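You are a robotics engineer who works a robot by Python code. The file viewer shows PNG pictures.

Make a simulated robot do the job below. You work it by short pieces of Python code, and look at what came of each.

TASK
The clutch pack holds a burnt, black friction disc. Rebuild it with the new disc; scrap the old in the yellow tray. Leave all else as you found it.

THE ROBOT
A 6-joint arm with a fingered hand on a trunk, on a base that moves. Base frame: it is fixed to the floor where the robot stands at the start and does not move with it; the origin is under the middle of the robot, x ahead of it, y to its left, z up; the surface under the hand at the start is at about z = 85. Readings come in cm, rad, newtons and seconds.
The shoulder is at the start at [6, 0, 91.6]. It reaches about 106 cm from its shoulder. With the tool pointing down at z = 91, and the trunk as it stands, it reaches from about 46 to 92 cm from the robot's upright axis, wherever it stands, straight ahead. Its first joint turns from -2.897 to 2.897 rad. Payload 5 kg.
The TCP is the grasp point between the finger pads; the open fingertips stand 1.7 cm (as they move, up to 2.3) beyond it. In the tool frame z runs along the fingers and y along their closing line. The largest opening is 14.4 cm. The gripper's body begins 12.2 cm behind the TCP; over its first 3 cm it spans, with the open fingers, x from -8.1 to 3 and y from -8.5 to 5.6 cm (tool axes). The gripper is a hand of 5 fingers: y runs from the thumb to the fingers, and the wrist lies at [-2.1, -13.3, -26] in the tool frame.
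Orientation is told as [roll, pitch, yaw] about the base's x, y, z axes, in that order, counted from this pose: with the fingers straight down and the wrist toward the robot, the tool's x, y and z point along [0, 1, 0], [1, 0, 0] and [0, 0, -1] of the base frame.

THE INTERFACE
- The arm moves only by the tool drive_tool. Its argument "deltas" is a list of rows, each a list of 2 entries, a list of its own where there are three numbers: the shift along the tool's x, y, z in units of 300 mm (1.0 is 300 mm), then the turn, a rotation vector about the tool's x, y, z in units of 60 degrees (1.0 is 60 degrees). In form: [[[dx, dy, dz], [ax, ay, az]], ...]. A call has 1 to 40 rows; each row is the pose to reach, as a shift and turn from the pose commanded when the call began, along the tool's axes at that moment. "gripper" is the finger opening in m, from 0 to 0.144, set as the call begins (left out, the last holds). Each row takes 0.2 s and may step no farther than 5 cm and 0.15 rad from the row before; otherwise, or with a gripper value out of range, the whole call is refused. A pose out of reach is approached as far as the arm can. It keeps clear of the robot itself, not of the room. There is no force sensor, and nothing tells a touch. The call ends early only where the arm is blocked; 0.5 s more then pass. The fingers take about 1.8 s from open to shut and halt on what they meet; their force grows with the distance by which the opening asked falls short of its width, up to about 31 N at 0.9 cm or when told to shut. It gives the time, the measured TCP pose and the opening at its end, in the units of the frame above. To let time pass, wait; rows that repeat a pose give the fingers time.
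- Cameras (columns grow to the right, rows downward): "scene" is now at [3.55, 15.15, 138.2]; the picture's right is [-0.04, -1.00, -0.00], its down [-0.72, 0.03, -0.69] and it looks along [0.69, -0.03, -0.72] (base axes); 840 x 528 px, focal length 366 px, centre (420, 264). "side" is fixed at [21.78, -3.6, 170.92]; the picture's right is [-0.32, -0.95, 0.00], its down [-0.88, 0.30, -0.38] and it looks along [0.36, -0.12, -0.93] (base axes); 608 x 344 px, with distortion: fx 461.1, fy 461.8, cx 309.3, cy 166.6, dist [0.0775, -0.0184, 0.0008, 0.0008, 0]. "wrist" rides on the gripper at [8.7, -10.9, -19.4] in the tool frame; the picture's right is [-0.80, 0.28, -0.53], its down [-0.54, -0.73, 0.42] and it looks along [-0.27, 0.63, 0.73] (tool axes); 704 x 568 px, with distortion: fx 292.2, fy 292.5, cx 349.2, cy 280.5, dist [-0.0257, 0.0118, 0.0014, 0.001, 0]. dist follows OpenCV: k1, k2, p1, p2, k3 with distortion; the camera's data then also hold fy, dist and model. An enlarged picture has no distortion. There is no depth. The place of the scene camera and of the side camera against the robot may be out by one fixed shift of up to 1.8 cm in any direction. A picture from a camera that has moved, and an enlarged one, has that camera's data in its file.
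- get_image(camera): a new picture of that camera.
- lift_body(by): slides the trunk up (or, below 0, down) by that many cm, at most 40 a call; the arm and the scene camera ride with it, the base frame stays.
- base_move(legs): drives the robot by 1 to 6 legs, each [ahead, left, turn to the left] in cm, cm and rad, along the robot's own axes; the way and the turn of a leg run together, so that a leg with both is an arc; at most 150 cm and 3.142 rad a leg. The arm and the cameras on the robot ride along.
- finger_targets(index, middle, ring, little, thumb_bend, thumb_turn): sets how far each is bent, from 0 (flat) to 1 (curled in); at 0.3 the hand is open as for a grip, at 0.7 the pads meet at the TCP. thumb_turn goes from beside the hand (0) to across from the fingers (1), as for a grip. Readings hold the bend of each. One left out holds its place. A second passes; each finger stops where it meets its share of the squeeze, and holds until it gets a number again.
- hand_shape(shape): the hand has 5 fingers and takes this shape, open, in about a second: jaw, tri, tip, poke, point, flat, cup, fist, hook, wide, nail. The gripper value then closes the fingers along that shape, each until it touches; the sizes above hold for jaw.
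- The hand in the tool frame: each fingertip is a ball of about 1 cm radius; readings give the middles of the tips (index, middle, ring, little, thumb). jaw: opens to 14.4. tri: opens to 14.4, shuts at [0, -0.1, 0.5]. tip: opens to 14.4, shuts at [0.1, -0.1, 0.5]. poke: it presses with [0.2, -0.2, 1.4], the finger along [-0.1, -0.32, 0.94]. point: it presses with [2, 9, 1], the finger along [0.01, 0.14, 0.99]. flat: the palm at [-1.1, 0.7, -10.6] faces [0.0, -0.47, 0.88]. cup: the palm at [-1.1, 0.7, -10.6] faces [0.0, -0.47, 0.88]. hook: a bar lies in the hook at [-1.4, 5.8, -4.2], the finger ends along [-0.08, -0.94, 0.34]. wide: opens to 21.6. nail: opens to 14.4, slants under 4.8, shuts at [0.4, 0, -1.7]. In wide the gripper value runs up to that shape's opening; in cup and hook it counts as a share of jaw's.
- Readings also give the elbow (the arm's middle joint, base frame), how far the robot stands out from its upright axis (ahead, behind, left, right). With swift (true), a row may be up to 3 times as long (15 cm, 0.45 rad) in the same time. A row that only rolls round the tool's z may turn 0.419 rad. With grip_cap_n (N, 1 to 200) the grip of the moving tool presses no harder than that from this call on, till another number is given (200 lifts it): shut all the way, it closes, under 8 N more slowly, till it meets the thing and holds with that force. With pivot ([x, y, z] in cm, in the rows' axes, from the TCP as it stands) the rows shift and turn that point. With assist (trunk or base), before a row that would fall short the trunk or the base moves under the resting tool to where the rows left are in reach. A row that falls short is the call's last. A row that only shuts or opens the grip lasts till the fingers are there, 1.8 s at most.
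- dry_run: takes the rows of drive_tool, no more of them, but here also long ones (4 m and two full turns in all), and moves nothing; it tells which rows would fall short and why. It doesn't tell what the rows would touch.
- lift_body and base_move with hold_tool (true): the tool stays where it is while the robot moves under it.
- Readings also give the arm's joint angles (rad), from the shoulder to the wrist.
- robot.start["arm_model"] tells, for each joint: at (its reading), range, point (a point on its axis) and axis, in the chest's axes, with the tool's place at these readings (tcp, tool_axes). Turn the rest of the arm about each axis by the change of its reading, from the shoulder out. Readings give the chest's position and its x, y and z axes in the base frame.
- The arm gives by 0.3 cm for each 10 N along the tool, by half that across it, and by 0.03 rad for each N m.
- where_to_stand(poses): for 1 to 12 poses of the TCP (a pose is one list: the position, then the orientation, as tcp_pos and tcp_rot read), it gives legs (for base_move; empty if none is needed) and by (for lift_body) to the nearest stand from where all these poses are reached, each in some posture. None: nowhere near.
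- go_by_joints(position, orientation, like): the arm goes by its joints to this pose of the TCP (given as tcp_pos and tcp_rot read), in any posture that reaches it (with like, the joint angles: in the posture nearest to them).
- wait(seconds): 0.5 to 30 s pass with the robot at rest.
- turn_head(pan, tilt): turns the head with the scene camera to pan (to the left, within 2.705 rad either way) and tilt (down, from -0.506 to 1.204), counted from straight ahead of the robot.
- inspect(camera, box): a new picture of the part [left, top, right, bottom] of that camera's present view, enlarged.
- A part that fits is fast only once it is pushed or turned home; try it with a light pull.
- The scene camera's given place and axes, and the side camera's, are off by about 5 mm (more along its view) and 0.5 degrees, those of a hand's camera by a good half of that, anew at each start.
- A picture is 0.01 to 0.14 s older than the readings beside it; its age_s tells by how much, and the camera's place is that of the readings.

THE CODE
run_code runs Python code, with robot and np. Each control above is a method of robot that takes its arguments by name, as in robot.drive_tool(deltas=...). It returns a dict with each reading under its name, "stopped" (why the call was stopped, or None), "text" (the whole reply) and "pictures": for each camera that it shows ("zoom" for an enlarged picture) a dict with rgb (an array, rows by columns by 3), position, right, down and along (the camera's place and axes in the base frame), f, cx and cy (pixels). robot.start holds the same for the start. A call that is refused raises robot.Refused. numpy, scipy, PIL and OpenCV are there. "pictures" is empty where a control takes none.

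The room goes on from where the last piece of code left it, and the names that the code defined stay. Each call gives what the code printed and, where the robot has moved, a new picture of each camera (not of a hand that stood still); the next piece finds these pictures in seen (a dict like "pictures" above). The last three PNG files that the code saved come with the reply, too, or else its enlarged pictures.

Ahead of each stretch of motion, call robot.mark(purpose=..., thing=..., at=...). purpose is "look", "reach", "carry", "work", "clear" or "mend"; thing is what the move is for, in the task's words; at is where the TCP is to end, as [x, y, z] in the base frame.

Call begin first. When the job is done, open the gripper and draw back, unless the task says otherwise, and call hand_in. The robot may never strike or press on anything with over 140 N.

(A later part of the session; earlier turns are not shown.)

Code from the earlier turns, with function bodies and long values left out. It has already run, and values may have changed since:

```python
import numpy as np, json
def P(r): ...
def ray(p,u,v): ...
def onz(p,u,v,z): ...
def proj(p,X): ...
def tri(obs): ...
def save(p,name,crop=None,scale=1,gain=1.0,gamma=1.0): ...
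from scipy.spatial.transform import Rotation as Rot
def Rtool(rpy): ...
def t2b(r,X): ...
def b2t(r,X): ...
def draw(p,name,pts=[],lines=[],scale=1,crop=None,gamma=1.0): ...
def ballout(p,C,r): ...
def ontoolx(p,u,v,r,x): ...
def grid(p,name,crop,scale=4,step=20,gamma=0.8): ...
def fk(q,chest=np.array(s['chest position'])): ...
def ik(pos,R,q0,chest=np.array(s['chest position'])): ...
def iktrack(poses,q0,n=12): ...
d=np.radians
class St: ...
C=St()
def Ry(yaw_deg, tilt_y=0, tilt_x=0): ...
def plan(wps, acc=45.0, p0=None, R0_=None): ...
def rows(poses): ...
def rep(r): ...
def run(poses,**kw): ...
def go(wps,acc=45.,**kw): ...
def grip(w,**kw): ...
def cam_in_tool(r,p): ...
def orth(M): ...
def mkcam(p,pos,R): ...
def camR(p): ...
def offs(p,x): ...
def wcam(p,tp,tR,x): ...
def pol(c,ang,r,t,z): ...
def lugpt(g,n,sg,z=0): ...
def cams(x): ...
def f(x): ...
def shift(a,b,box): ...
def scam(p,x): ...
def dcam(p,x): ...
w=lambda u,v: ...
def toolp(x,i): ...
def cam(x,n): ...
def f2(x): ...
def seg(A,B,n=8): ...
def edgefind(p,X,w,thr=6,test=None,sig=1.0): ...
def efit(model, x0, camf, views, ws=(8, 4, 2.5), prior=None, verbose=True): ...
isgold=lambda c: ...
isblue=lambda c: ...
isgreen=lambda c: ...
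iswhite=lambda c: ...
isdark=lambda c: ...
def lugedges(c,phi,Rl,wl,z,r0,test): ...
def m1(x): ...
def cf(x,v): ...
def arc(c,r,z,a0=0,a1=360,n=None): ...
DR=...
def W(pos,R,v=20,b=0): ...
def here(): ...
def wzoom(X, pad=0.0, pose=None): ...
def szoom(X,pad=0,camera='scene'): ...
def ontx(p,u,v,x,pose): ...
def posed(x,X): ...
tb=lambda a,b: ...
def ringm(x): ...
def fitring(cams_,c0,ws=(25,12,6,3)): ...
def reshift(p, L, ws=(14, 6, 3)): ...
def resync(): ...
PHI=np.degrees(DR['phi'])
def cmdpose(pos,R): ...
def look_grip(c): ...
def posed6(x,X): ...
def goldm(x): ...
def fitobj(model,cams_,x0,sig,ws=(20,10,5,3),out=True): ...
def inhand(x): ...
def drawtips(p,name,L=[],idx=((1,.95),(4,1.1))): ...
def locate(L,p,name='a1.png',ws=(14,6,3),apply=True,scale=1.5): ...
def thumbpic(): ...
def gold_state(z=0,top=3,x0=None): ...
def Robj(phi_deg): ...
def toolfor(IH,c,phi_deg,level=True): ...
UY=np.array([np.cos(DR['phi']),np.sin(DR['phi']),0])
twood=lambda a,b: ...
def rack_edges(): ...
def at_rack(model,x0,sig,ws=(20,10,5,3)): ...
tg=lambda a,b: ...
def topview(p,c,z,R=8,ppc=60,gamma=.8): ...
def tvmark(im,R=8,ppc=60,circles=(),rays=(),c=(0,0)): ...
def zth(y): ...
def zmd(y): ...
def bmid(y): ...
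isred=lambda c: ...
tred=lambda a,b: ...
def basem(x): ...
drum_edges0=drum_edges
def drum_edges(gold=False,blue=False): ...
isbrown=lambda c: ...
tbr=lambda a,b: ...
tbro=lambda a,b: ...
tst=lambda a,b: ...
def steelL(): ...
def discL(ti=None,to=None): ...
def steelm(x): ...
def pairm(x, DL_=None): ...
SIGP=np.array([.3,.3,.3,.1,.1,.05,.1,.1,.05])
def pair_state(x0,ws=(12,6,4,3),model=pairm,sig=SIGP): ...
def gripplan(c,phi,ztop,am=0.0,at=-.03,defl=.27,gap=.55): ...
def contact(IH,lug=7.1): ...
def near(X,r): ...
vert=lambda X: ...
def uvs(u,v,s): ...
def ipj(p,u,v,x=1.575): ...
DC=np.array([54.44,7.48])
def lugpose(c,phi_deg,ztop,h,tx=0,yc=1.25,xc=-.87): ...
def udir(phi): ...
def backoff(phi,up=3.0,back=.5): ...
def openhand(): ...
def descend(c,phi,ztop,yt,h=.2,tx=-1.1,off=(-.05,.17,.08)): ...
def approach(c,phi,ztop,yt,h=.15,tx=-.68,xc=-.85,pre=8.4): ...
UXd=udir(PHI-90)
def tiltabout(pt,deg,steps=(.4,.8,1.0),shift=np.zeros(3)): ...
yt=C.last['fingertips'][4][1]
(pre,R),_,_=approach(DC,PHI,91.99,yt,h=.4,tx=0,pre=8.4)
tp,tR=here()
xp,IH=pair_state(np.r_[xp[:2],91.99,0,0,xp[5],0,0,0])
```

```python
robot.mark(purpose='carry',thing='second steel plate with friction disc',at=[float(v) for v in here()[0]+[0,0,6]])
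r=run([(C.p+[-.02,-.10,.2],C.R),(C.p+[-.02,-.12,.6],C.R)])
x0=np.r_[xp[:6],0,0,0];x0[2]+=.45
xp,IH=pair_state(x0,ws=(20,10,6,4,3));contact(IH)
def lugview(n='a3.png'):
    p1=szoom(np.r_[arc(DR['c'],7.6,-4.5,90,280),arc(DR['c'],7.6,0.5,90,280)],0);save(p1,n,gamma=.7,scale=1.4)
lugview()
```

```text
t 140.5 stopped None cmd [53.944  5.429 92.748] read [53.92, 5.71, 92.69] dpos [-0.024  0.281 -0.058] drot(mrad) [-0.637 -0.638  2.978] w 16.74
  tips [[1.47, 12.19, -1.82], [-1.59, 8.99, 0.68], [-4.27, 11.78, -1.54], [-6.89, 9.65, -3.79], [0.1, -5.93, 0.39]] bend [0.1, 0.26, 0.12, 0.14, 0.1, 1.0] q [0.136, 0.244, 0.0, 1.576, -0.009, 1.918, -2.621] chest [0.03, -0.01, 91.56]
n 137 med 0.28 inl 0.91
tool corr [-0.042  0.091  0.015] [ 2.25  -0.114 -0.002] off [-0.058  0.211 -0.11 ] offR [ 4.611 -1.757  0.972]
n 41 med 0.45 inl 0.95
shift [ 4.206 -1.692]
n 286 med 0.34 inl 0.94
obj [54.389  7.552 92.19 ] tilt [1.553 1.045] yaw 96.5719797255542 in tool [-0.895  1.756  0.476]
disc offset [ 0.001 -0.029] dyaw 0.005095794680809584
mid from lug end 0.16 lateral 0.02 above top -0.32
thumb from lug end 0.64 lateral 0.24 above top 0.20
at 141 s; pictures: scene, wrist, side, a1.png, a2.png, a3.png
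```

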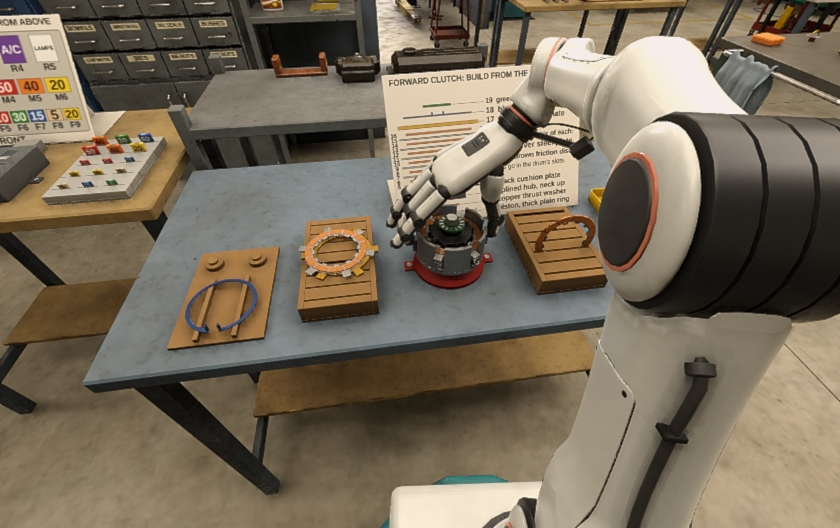

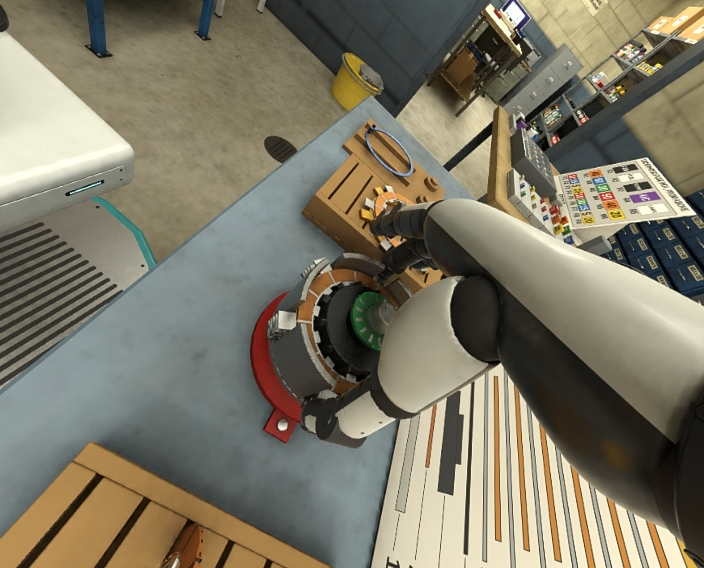

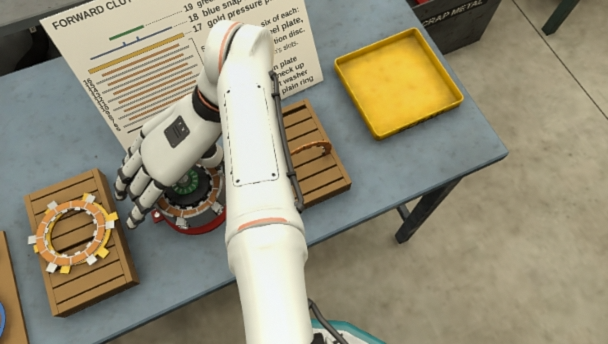

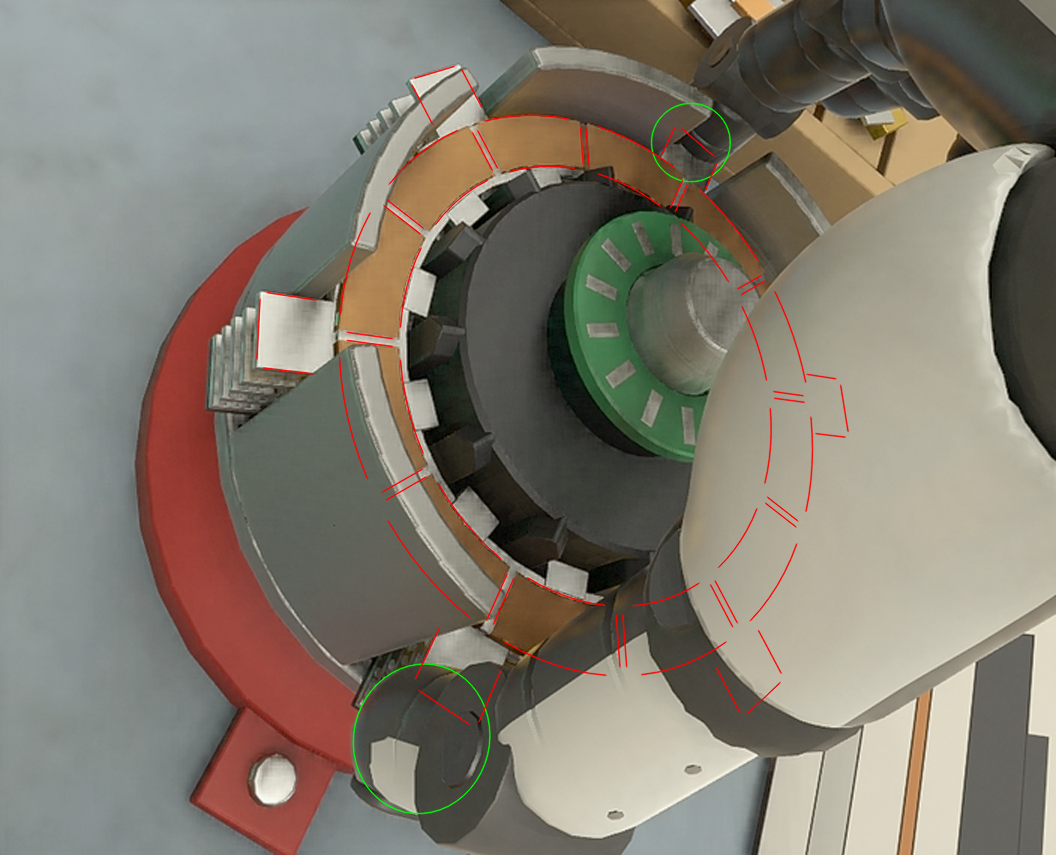

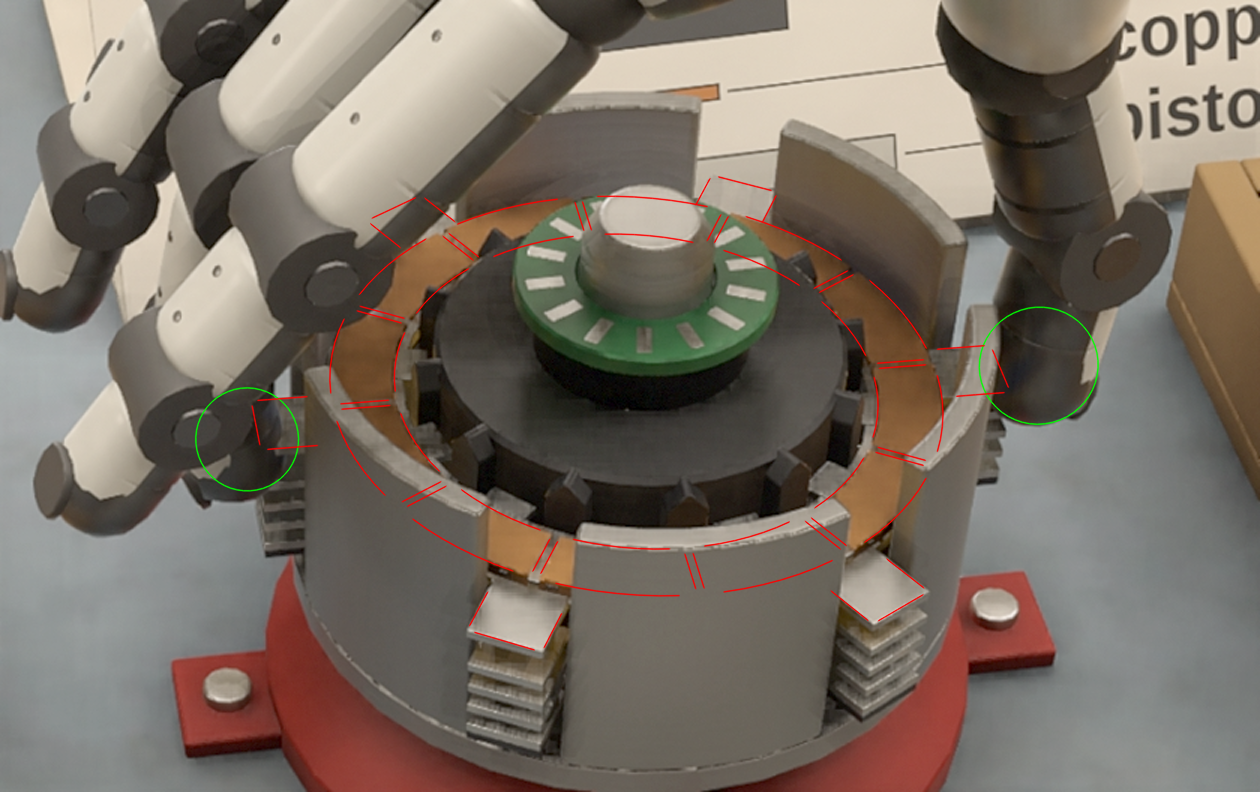

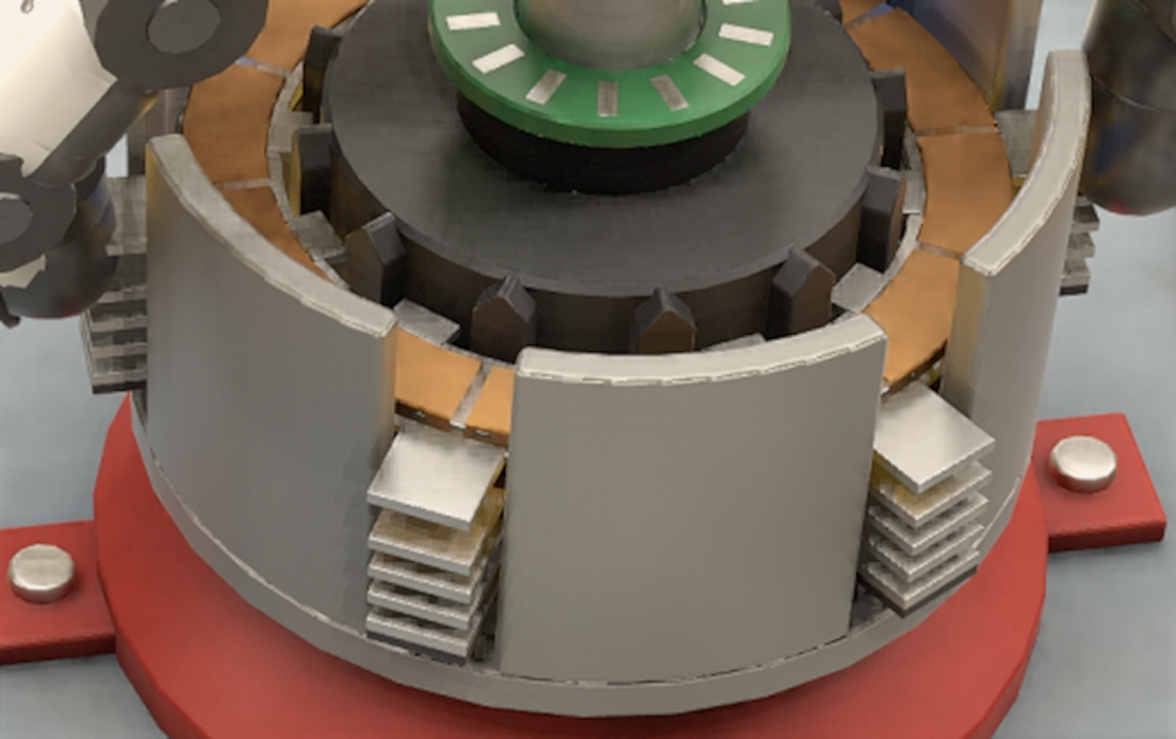

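```python
r=run([(C.p+[.03*min(1,z/.15),0,z],C.R) for z in(.05,.1,.16,.22,.28,.35)])
x0=np.r_[xp[:6],0,0,0];x0[2]+=.25
xp,IH=pair_state(x0,ws=(20,10,6,4,3));contact(IH)
```

```text
t 142.0 stopped None cmd [53.974  5.429 93.098] read [53.95, 5.6, 93.17] dpos [-0.024  0.171  0.072] drot(mrad) [ 1.318 -0.214  2.977] w 16.74
  tips [[1.47, 12.19, -1.82], [-1.59, 8.99, 0.68], [-4.27, 11.78, -1.54], [-6.89, 9.65, -3.79], [0.1, -5.93, 0.39]] bend [0.1, 0.26, 0.12, 0.14, 0.1, 1.0] q [0.138, 0.244, 0.0, 1.564, -0.016, 1.932, -2.623] chest [0.03, -0.01, 91.57]
n 163 med 0.26 inl 0.9
tool corr [ 0.079 -0.036  0.014] [ 0.869  3.825 -0.016] off [ 0.02   0.175 -0.096] offR [5.186 2.605 0.952]
n 49 med 0.36 inl 1.0
shift [ 4.045 -1.383]
n 357 med 0.45 inl 0.91
obj [54.491  7.491 92.58 ] tilt [1.392 3.372] yaw 96.47876620510696 in tool [-0.884  1.733  0.447]
disc offset [ 0.005 -0.024] dyaw 0.07141659976787001
mid from lug end 0.19 lateral 0.01 above top -0.35
thumb from lug end 0.62 lateral 0.22 above top 0.17
at 142 s; pictures: scene, wrist, side, a1.png, a2.png
```

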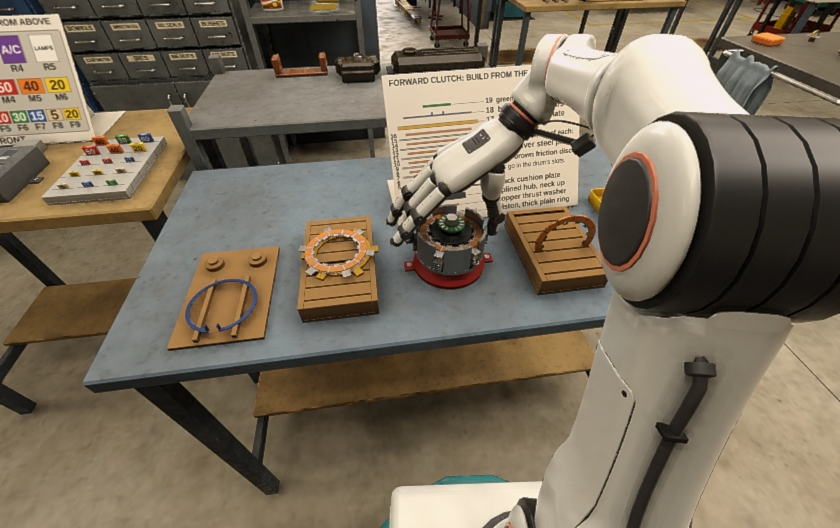

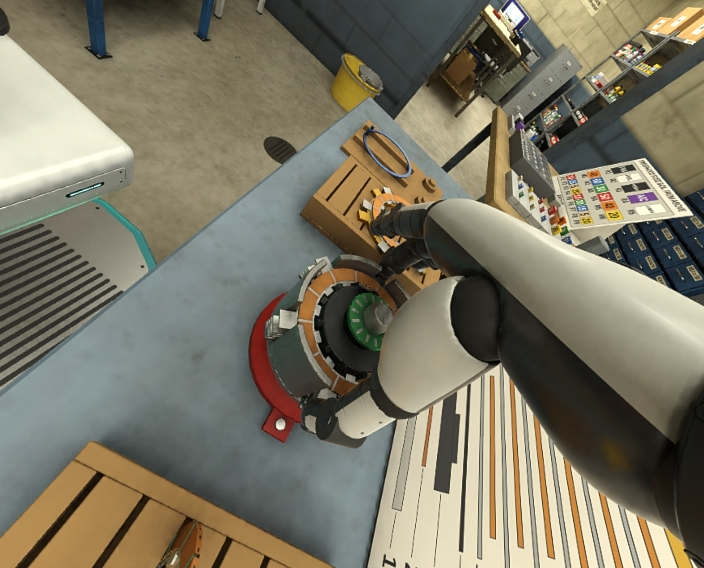

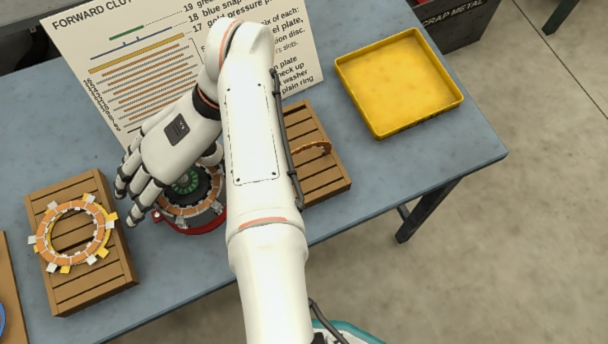

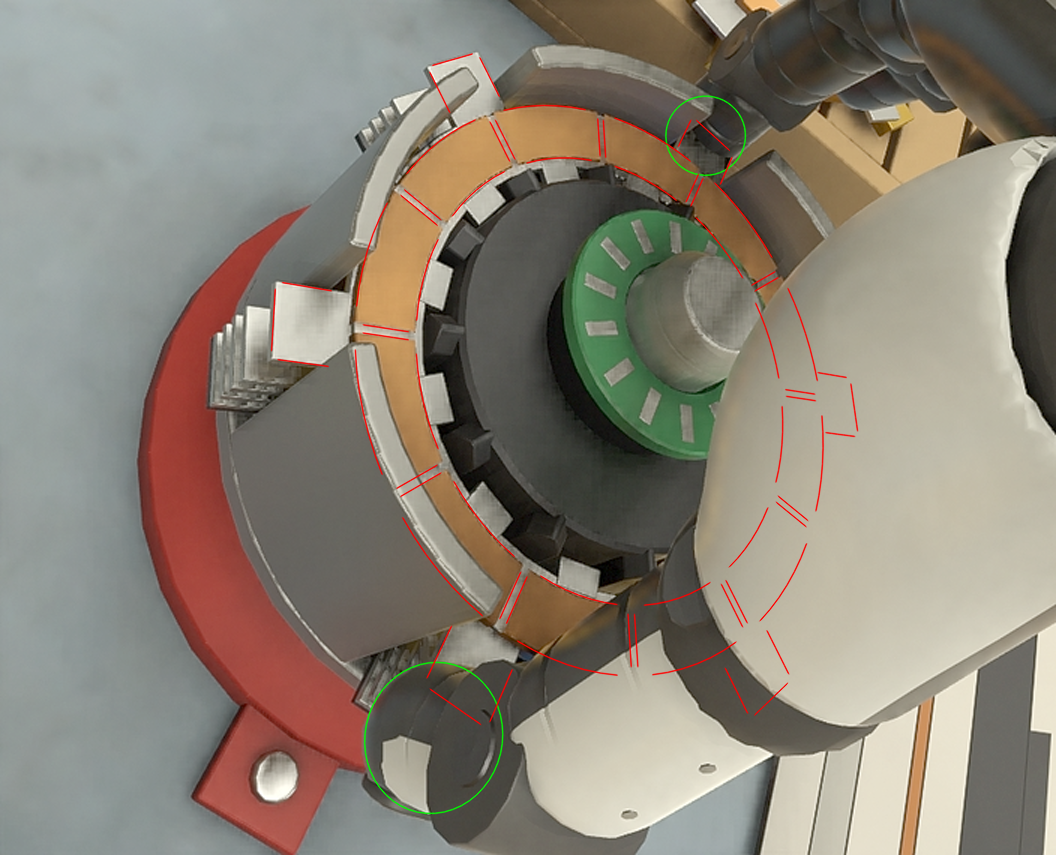

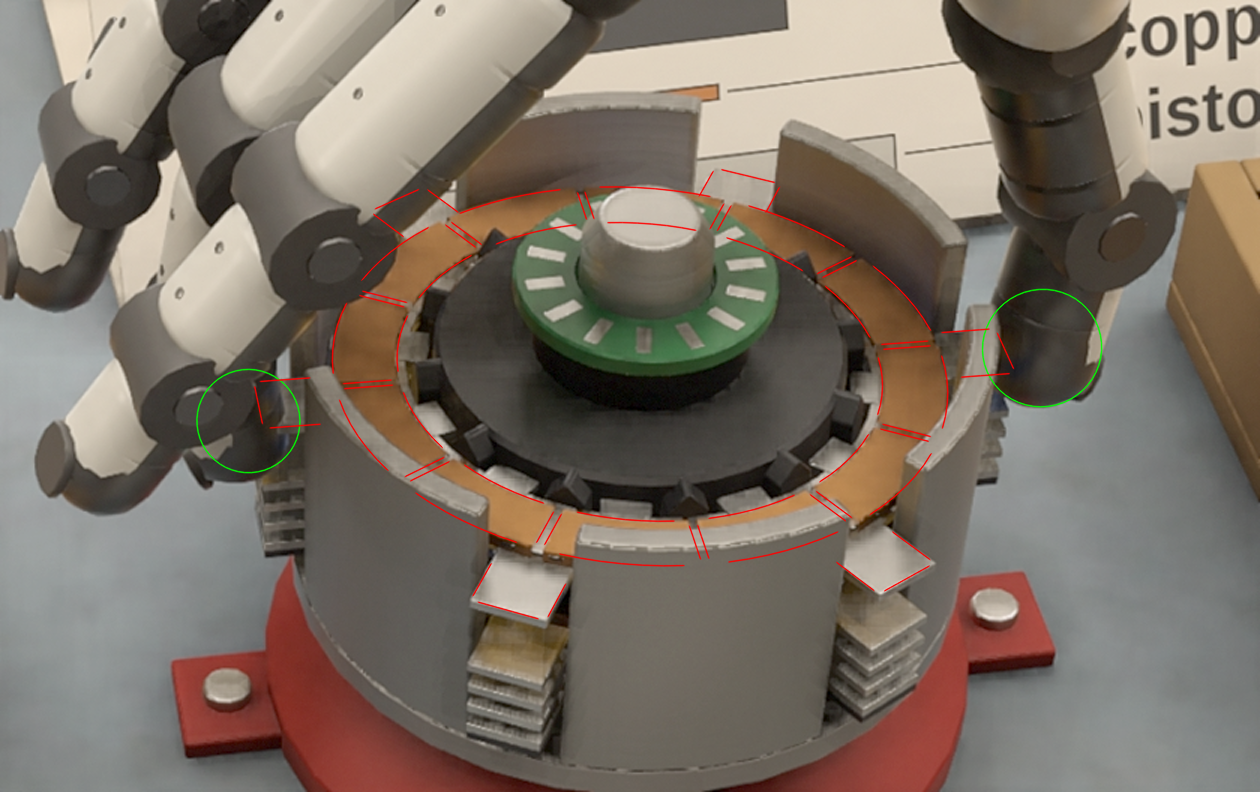

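```python
r=run([(C.p+[-.03*min(1,z/.2),0,z],C.R) for z in(.1,.25,.45,.7,.95,1.2)])
x0=np.r_[xp[:6],0,0,0];x0[2]+=1.2
xp,IH=pair_state(x0,ws=(30,15,8,4,3));contact(IH)
```

```text
t 143.7 stopped None cmd [53.944  5.429 94.298] read [53.82, 5.6, 94.39] dpos [-0.124  0.171  0.092] drot(mrad) [ 1.318 -0.214  2.977] w 16.74
  tips [[1.47, 12.19, -1.82], [-1.59, 8.99, 0.68], [-4.27, 11.78, -1.54], [-6.89, 9.65, -3.79], [0.1, -5.93, 0.39]] bend [0.1, 0.26, 0.12, 0.14, 0.1, 1.0] q [0.14, 0.239, 0.0, 1.541, -0.033, 1.967, -2.625] chest [0.03, -0.02, 91.56]
n 177 med 0.27 inl 0.93
tool corr [-0.023 -0.075  0.126] [1.011 2.344 0.002] off [-0.003  0.1    0.03 ] offR [5.329 1.124 0.974]
n 60 med 0.34 inl 0.98
shift [ 3.5   -1.463]
n 474 med 0.39 inl 0.9
obj [54.44   7.431 93.891] tilt [1.515 3.045] yaw 96.53699830128649 in tool [-0.889  1.748  0.464]
disc offset [-0.002 -0.031] dyaw 0.00198919972309631
mid from lug end 0.17 lateral 0.01 above top -0.35
thumb from lug end 0.64 lateral 0.23 above top 0.20
at 144 s; pictures: scene, wrist, side, a1.png, a2.png
```

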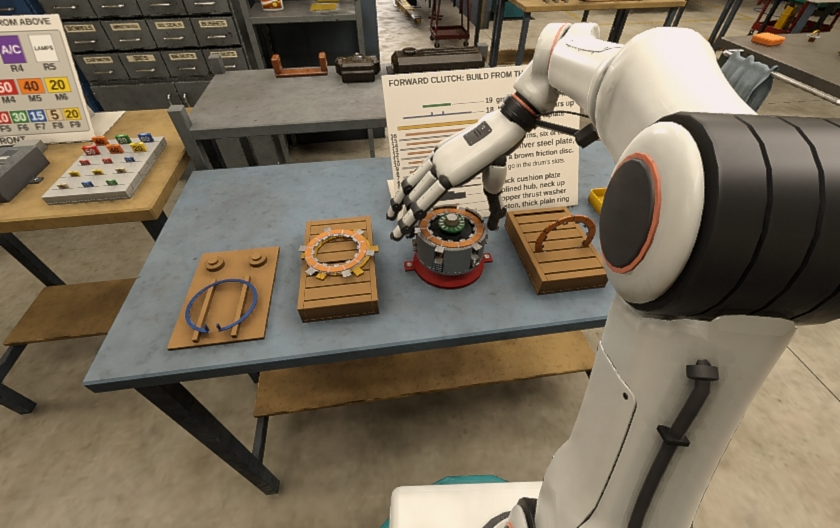

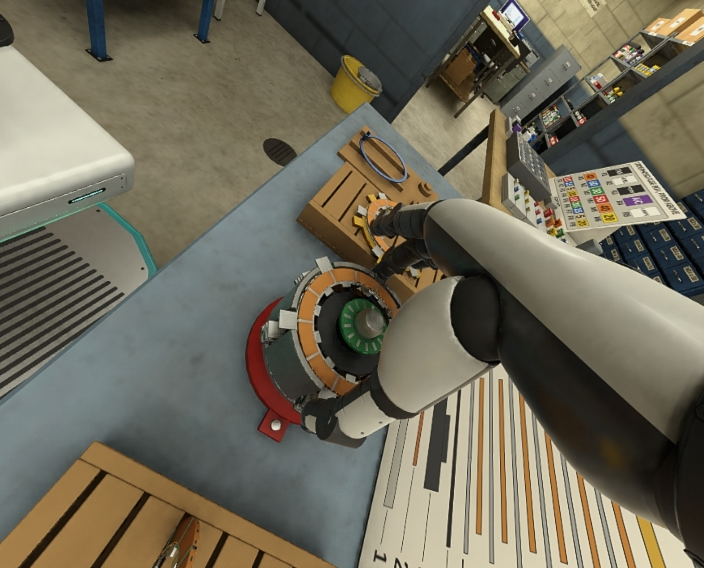

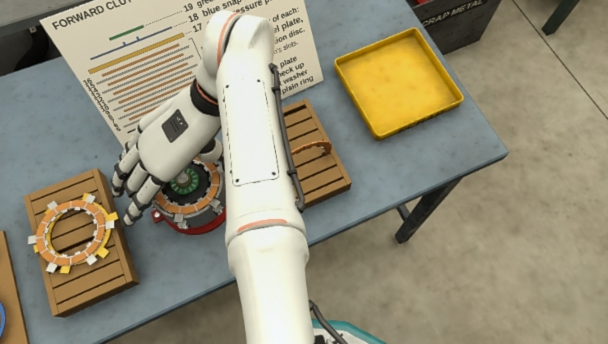

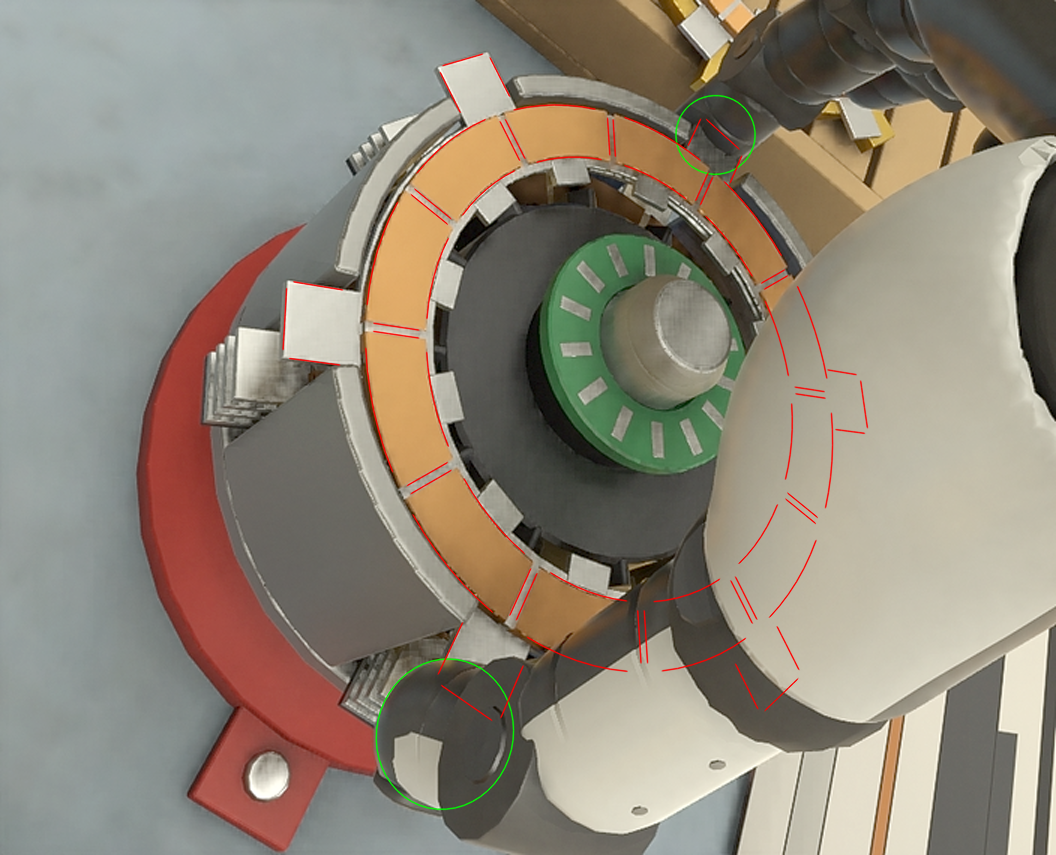

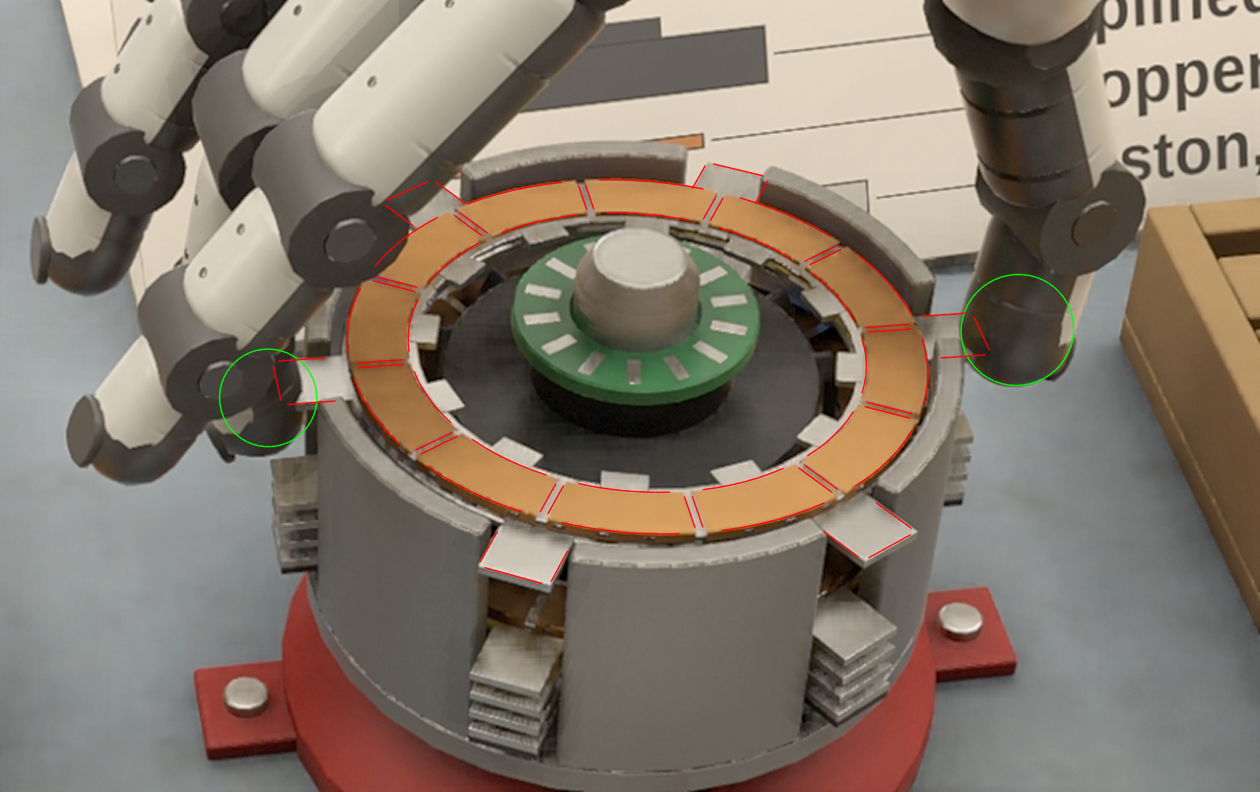

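```python
def carry_out(IH,c,phi,zt,zh=.9,run_=True):
    tp,tR=here();zc=(tp+tR@IH[0])[2]
    t1,R1=toolfor(IH,[DC[0],DC[1]+.3,98.5],PHI)
    t2,R2=toolfor(IH,[c[0],c[1],98.3],phi)
    t3,R3=toolfor(IH,[c[0],c[1],zt+zh],phi)
    wp=([W(tp+[0,.03,95.3-zc],tR,3,.3)] if zc<95 else [])+[W(t1,R1,12,1.0),W(t2,R2,18,3.5),W(t3,R3,12)]
    ps=plan(wp,30);tt=robot.dry_run(deltas=rows(ps))['text'];print(len(ps),tt[:60])
    assert tt.startswith('every row')
    run(ps);C.off=np.array([-.15,.18,.06])
PH5=110.;c5=np.array([53.555,28.70])-udir(PH5)[:2]*.33
robot.mark(purpose='carry',thing='second steel plate with friction disc',at=[float(v) for v in toolfor(IH,[*c5,90.2],PH5)[0]])
carry_out(IH,c5+[.12,0],PH5,90.2)
xp,IH=at_rack(pairm,np.r_[c5[0],c5[1],91.1,0,0,d(PH5),0,0,0],SIGP,ws=(25,12,6,3));contact(IH);print(xp[6:])
```

```text
16 every row is in reach
fingertips at the last pose, as now be
t 147.3 stopped None cmd [53.723 26.33  91.53 ] read [53.66, 26.6, 92.17] dpos [-0.063  0.27   0.64 ] drot(mrad) [24.1    3.323 -1.701] w 16.03
  tips [[1.47, 12.19, -1.82], [-1.49, 6.94, 0.99], [-4.27, 11.78, -1.54], [-6.89, 9.65, -3.79], [-0.02, -5.32, 0.36]] bend [0.1, 0.36, 0.12, 0.14, 0.32, 0.99] q [-0.272, 0.328, 0.0, 1.47, 0.108, 1.744, -2.416] chest [-0.02, -0.0, 91.59]
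n 125 med 0.09 inl 0.99
tool corr [0.087 0.204 0.528] [-0.539 -0.205 -1.374] off [-0.063  0.384  0.588] offR [26.567  2.077 -5.056]
n 117 med 0.33 inl 0.97
shift [ 1.639 -0.217]
n 200 med 0.9 inl 0.69
obj [54.251 28.651 90.406] tilt [-2.29  -7.919] yaw 106.1487861353834 in tool [-1.263  1.504  1.782]
mid from lug end -1.78 lateral 0.56 above top 1.27
thumb from lug end -0.07 lateral 0.08 above top 0.85
[-0.579 -0.248  0.033]
at 147 s; pictures: scene, wrist, side, a1.png, a2.png
```

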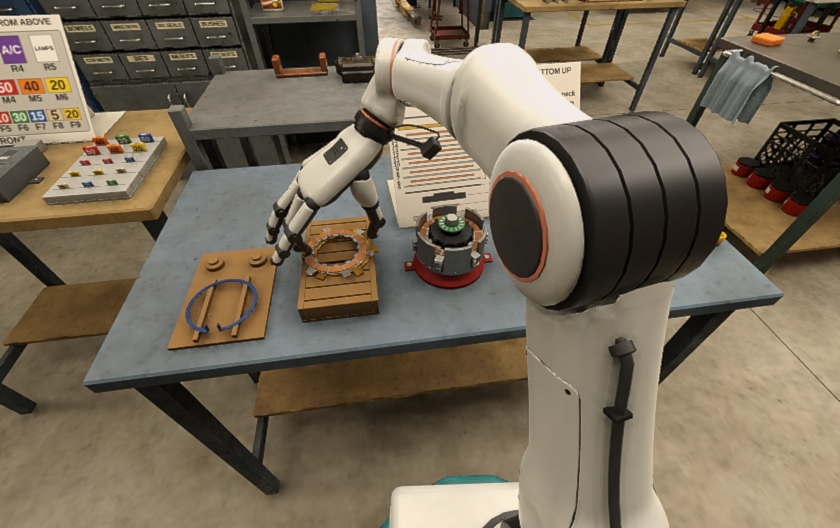

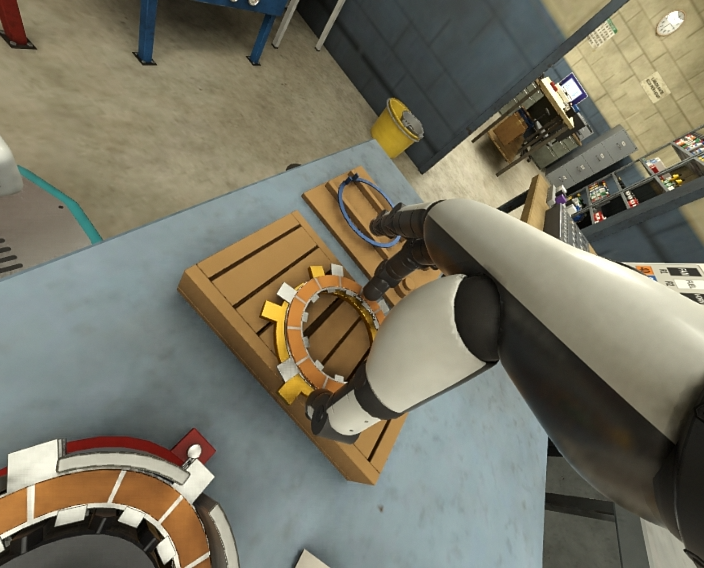

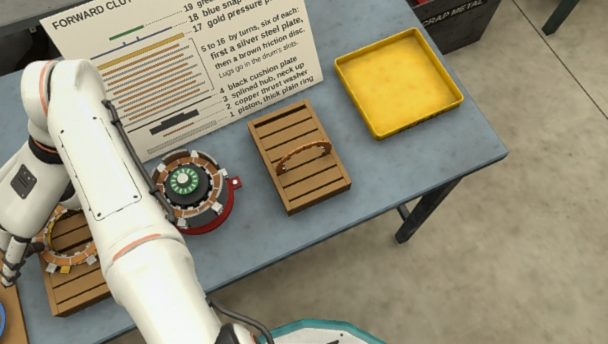

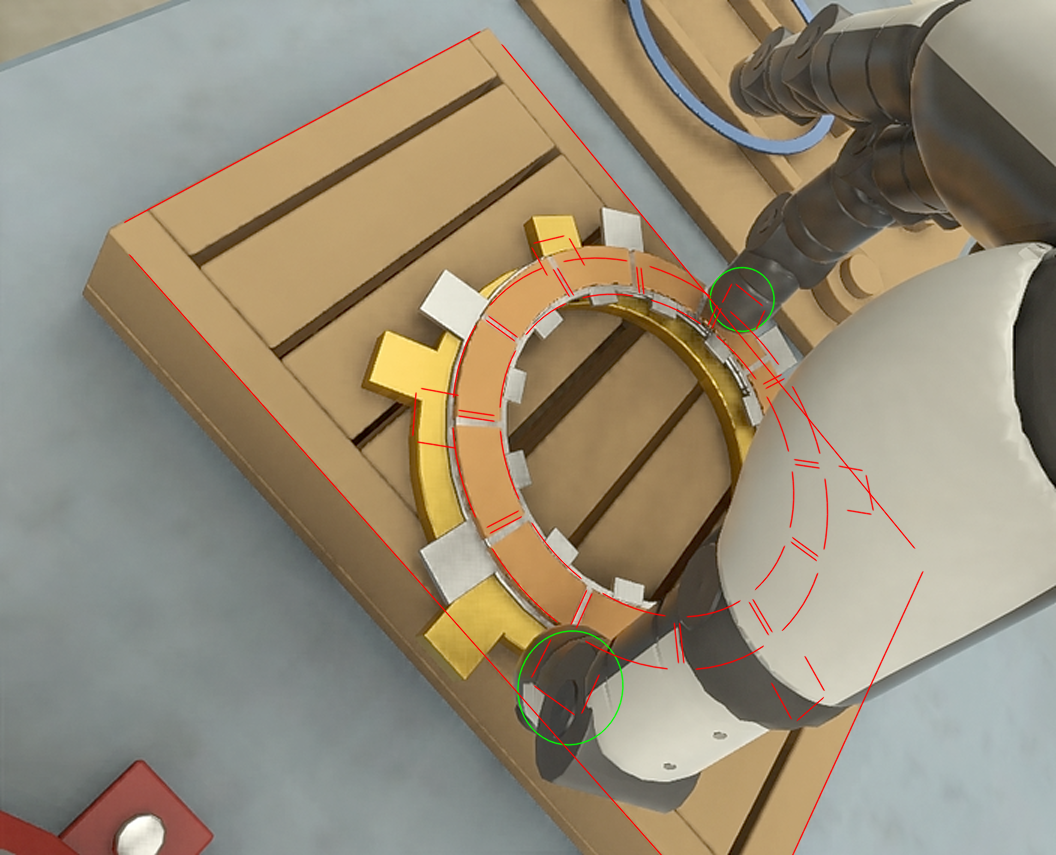

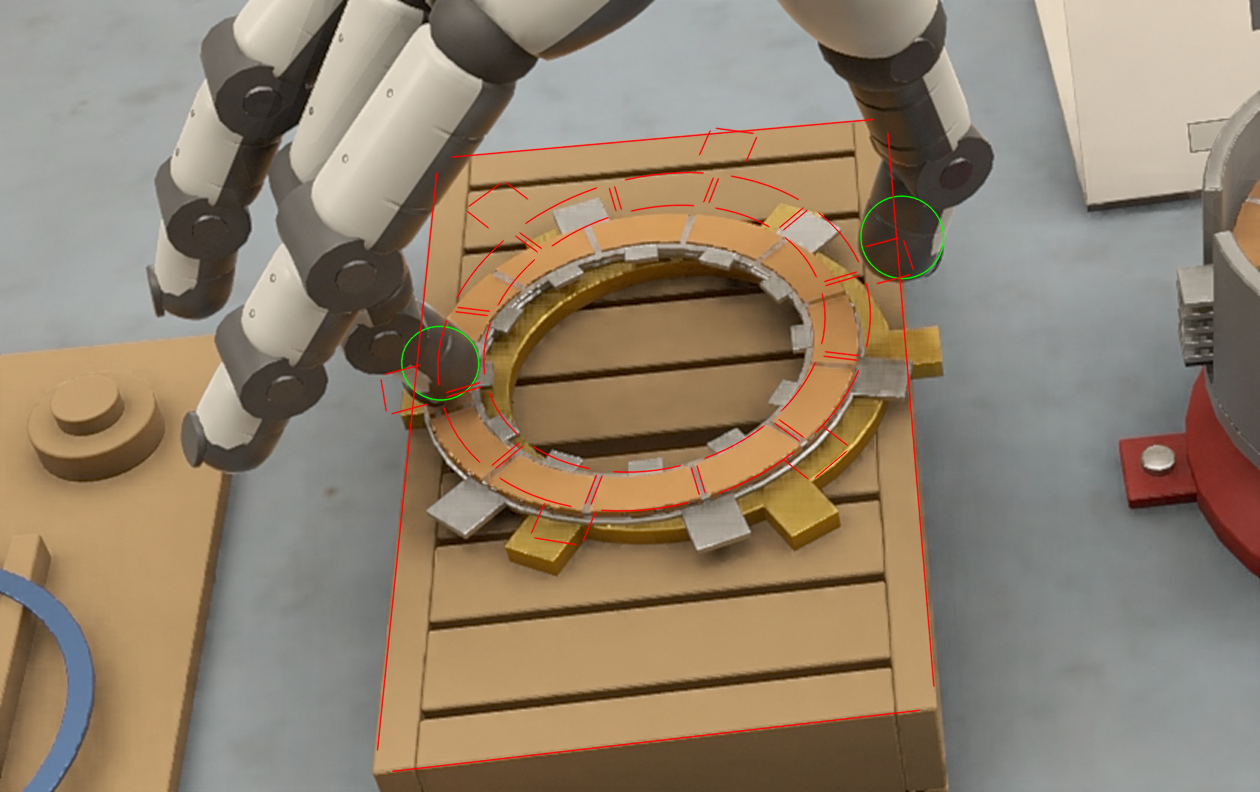

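```python
robot.mark(purpose='mend',thing='second steel plate with friction disc',at=[53.6,26.5,94.5])
run([(C.p+[0,0,z],C.R) for z in(.8,2.2,3.0)])
C.off=np.array([-.05,.15,.05]);resync()
psn=reshift(szoom(np.r_[arc(DR['c'],9,-4),arc(DR['c'],9,2)],2),drum_edges0());save(psn,'a1.png',gamma=.7,scale=1.4)
pd_=szoom(np.r_[arc(DR['c'],9,-4),arc(DR['c'],9,2)],2,'side');save(pd_,'a2.png',gamma=.8,scale=1.6)
p1=szoom(np.r_[arc([53.5,28.5,89.5],9,0)],2);save(p1,'a3.png',gamma=.8,scale=1.2)
```

```text
t 148.9 stopped None cmd [53.723 26.33  94.53 ] read [53.72, 26.4, 94.48] dpos [-0.003  0.07  -0.05 ] drot(mrad) [-1.434  1.085 -0.87 ] w 16.03
  tips [[1.47, 12.19, -1.82], [-1.55, 6.87, 1.01], [-4.27, 11.78, -1.54], [-6.89, 9.65, -3.79], [-0.02, -5.32, 0.36]] bend [0.1, 0.36, 0.12, 0.14, 0.32, 0.99] q [-0.278, 0.321, 0.0, 1.414, 0.052, 1.806, -2.398] chest [0.12, 0.06, 91.53]
n 172 med 0.36 inl 0.93
shift [ 4.688 -1.218]
at 149 s; pictures: scene, wrist, side, a1.png, a2.png, a3.png
```

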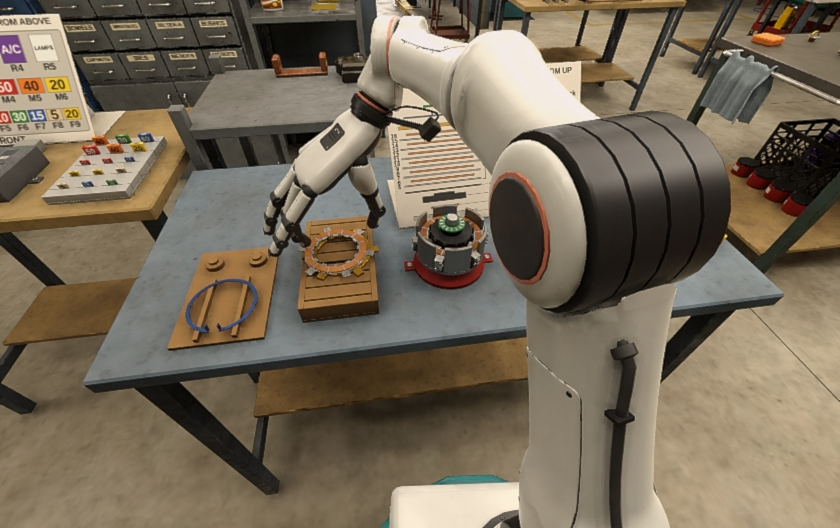

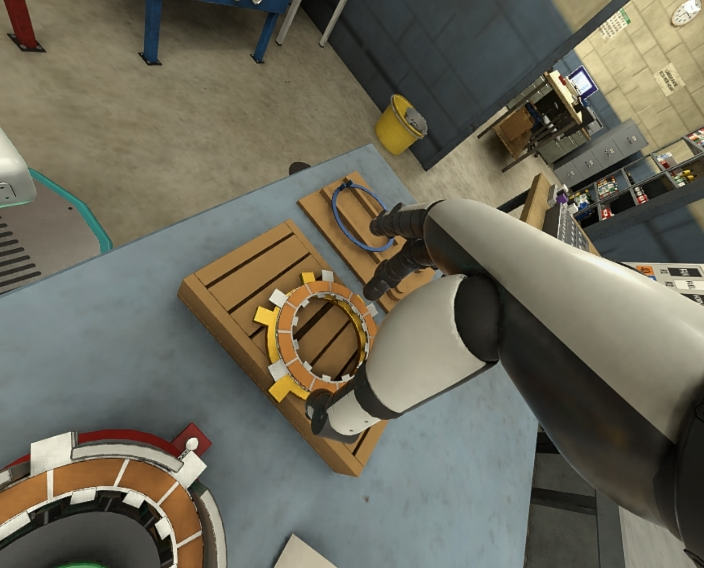

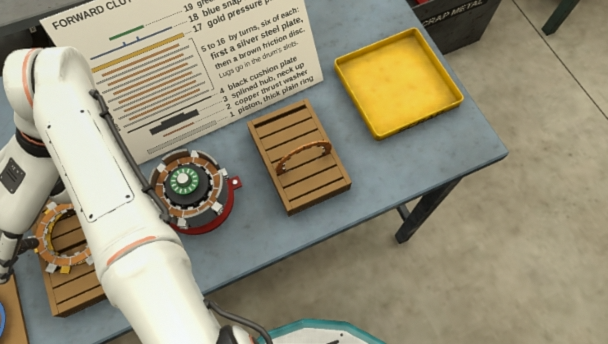

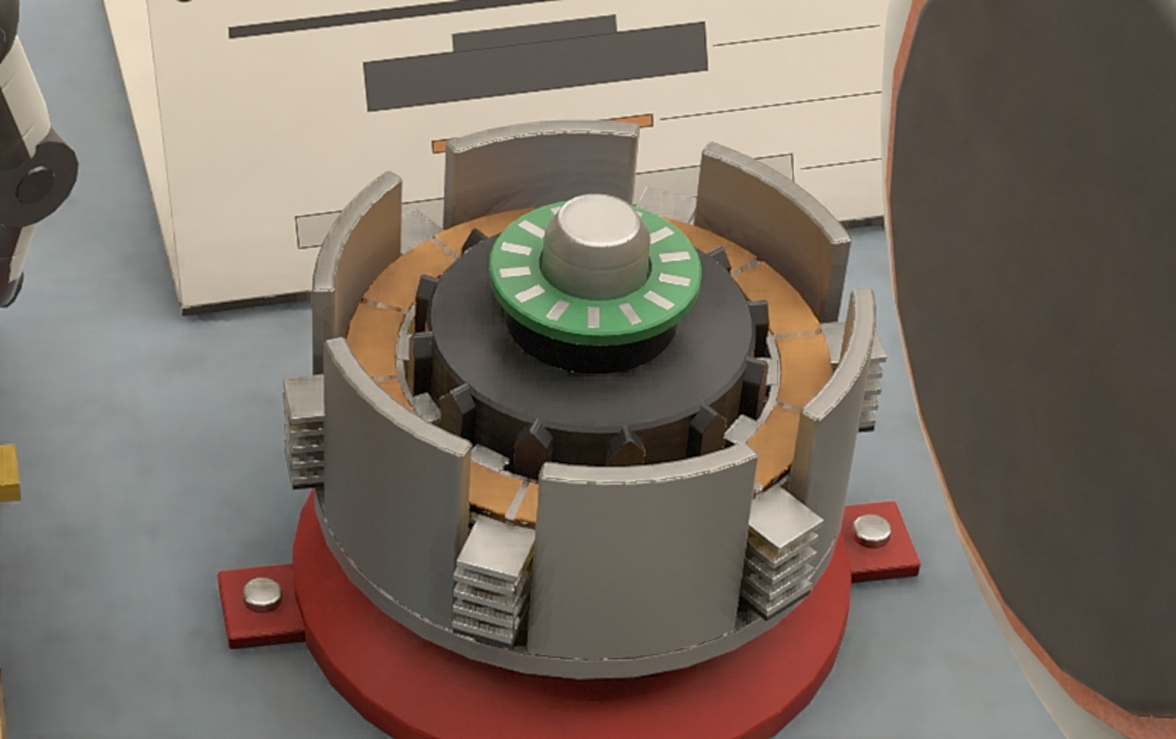

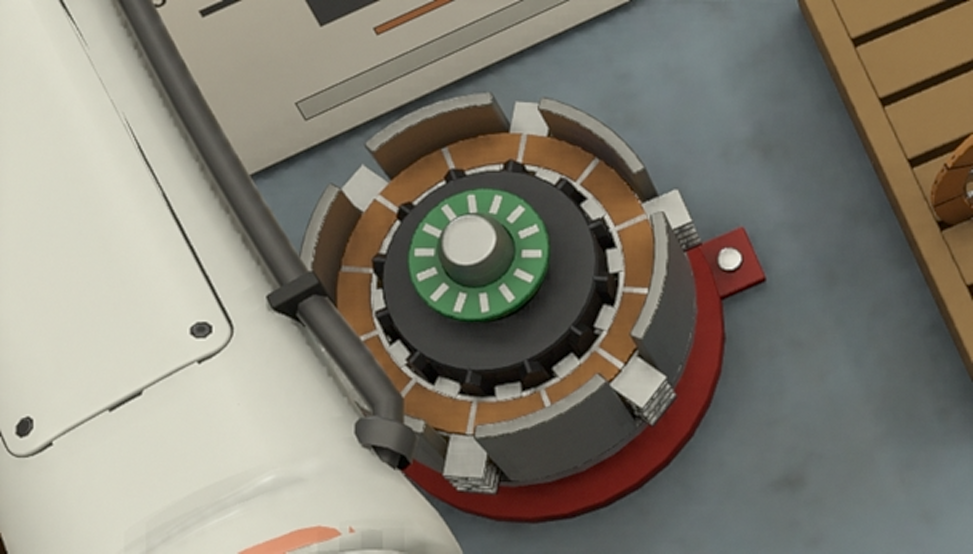

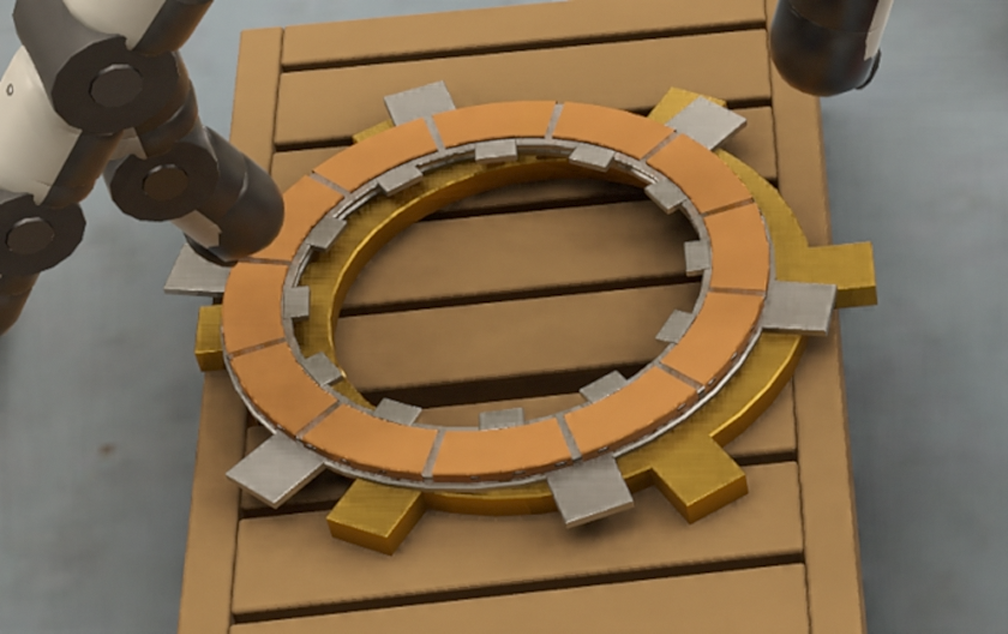

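```python
(pre,R),_,(fin,_)=approach(DC,PHI,92.0,-5.35,h=.1,tx=0)
robot.mark(purpose='mend',thing='second steel plate with friction disc',at=[float(v) for v in fin])
tp,tR=here()
go([W([tp[0],tp[1]-1.5,98.6],tR,20,3),W([pre[0],pre[1],98.6],R,24)],acc=50,gripper=.084)
def openhand(m=.182): rep(robot.finger_targets(index=0.10,middle=m,ring=0.12,little=0.15));return C.last['fingertips'][4][1]
yt=openhand()
xp,IH=pair_state(np.r_[DC[0],DC[1],92.0,0,0,d(PHI),0,0,0],ws=(20,12,6,4,3));print(yt)
```

```text
t 151.2 stopped None cmd [54.174  4.142 98.55 ] read [54.14, 4.2, 98.56] dpos [-0.034  0.058  0.01 ] drot(mrad) [ 3.735 -0.455  3.138] w 8.4
  tips [[0.92, 5.14, 0.6], [-1.55, 5.19, 0.61], [-3.85, 5.31, -0.03], [-6.03, 5.58, -1.74], [-0.02, -5.32, 0.36]] bend [0.47, 0.47, 0.46, 0.47, 0.47, 1.0] q [0.157, 0.244, 0.0, 1.431, -0.12, 2.11, -2.66] chest [0.15, 0.03, 91.51]
t 152.5 stopped None cmd [54.174  4.142 98.55 ] read [54.14, 4.21, 98.57] dpos [-0.034  0.068  0.02 ] drot(mrad) [-1.363 -0.553  3.138] w 14.73
  tips [[1.21, 10.73, -0.92], [-1.66, 10.32, 0.0], [-4.33, 10.65, -1.12], [-6.83, 9.42, -3.71], [0.01, -5.43, 0.37]] bend [0.18, 0.22, 0.18, 0.15, 0.44, 0.99] q [0.154, 0.243, 0.0, 1.429, -0.124, 2.11, -2.656] chest [0.15, 0.03, 91.51]
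n 248 med 0.34 inl 0.94
tool corr [ 0.083  0.01  -0.102] [ 0.82   2.683 -0.027] off [ 0.033  0.16  -0.052] offR [2.457 1.127 1.107]
n 120 med 0.46 inl 0.92
shift [ 3.553 -1.262]
n 403 med 0.34 inl 0.93
obj [54.414  7.49  91.992] tilt [-0.079  0.168] yaw 96.97683317299625 in tool [-0.89   3.062  6.508]
disc offset [ 0.03 -0.02] dyaw 0.2838679784839275
-5.43
at 152 s; pictures: scene, wrist, side, a1.png, a2.png
```

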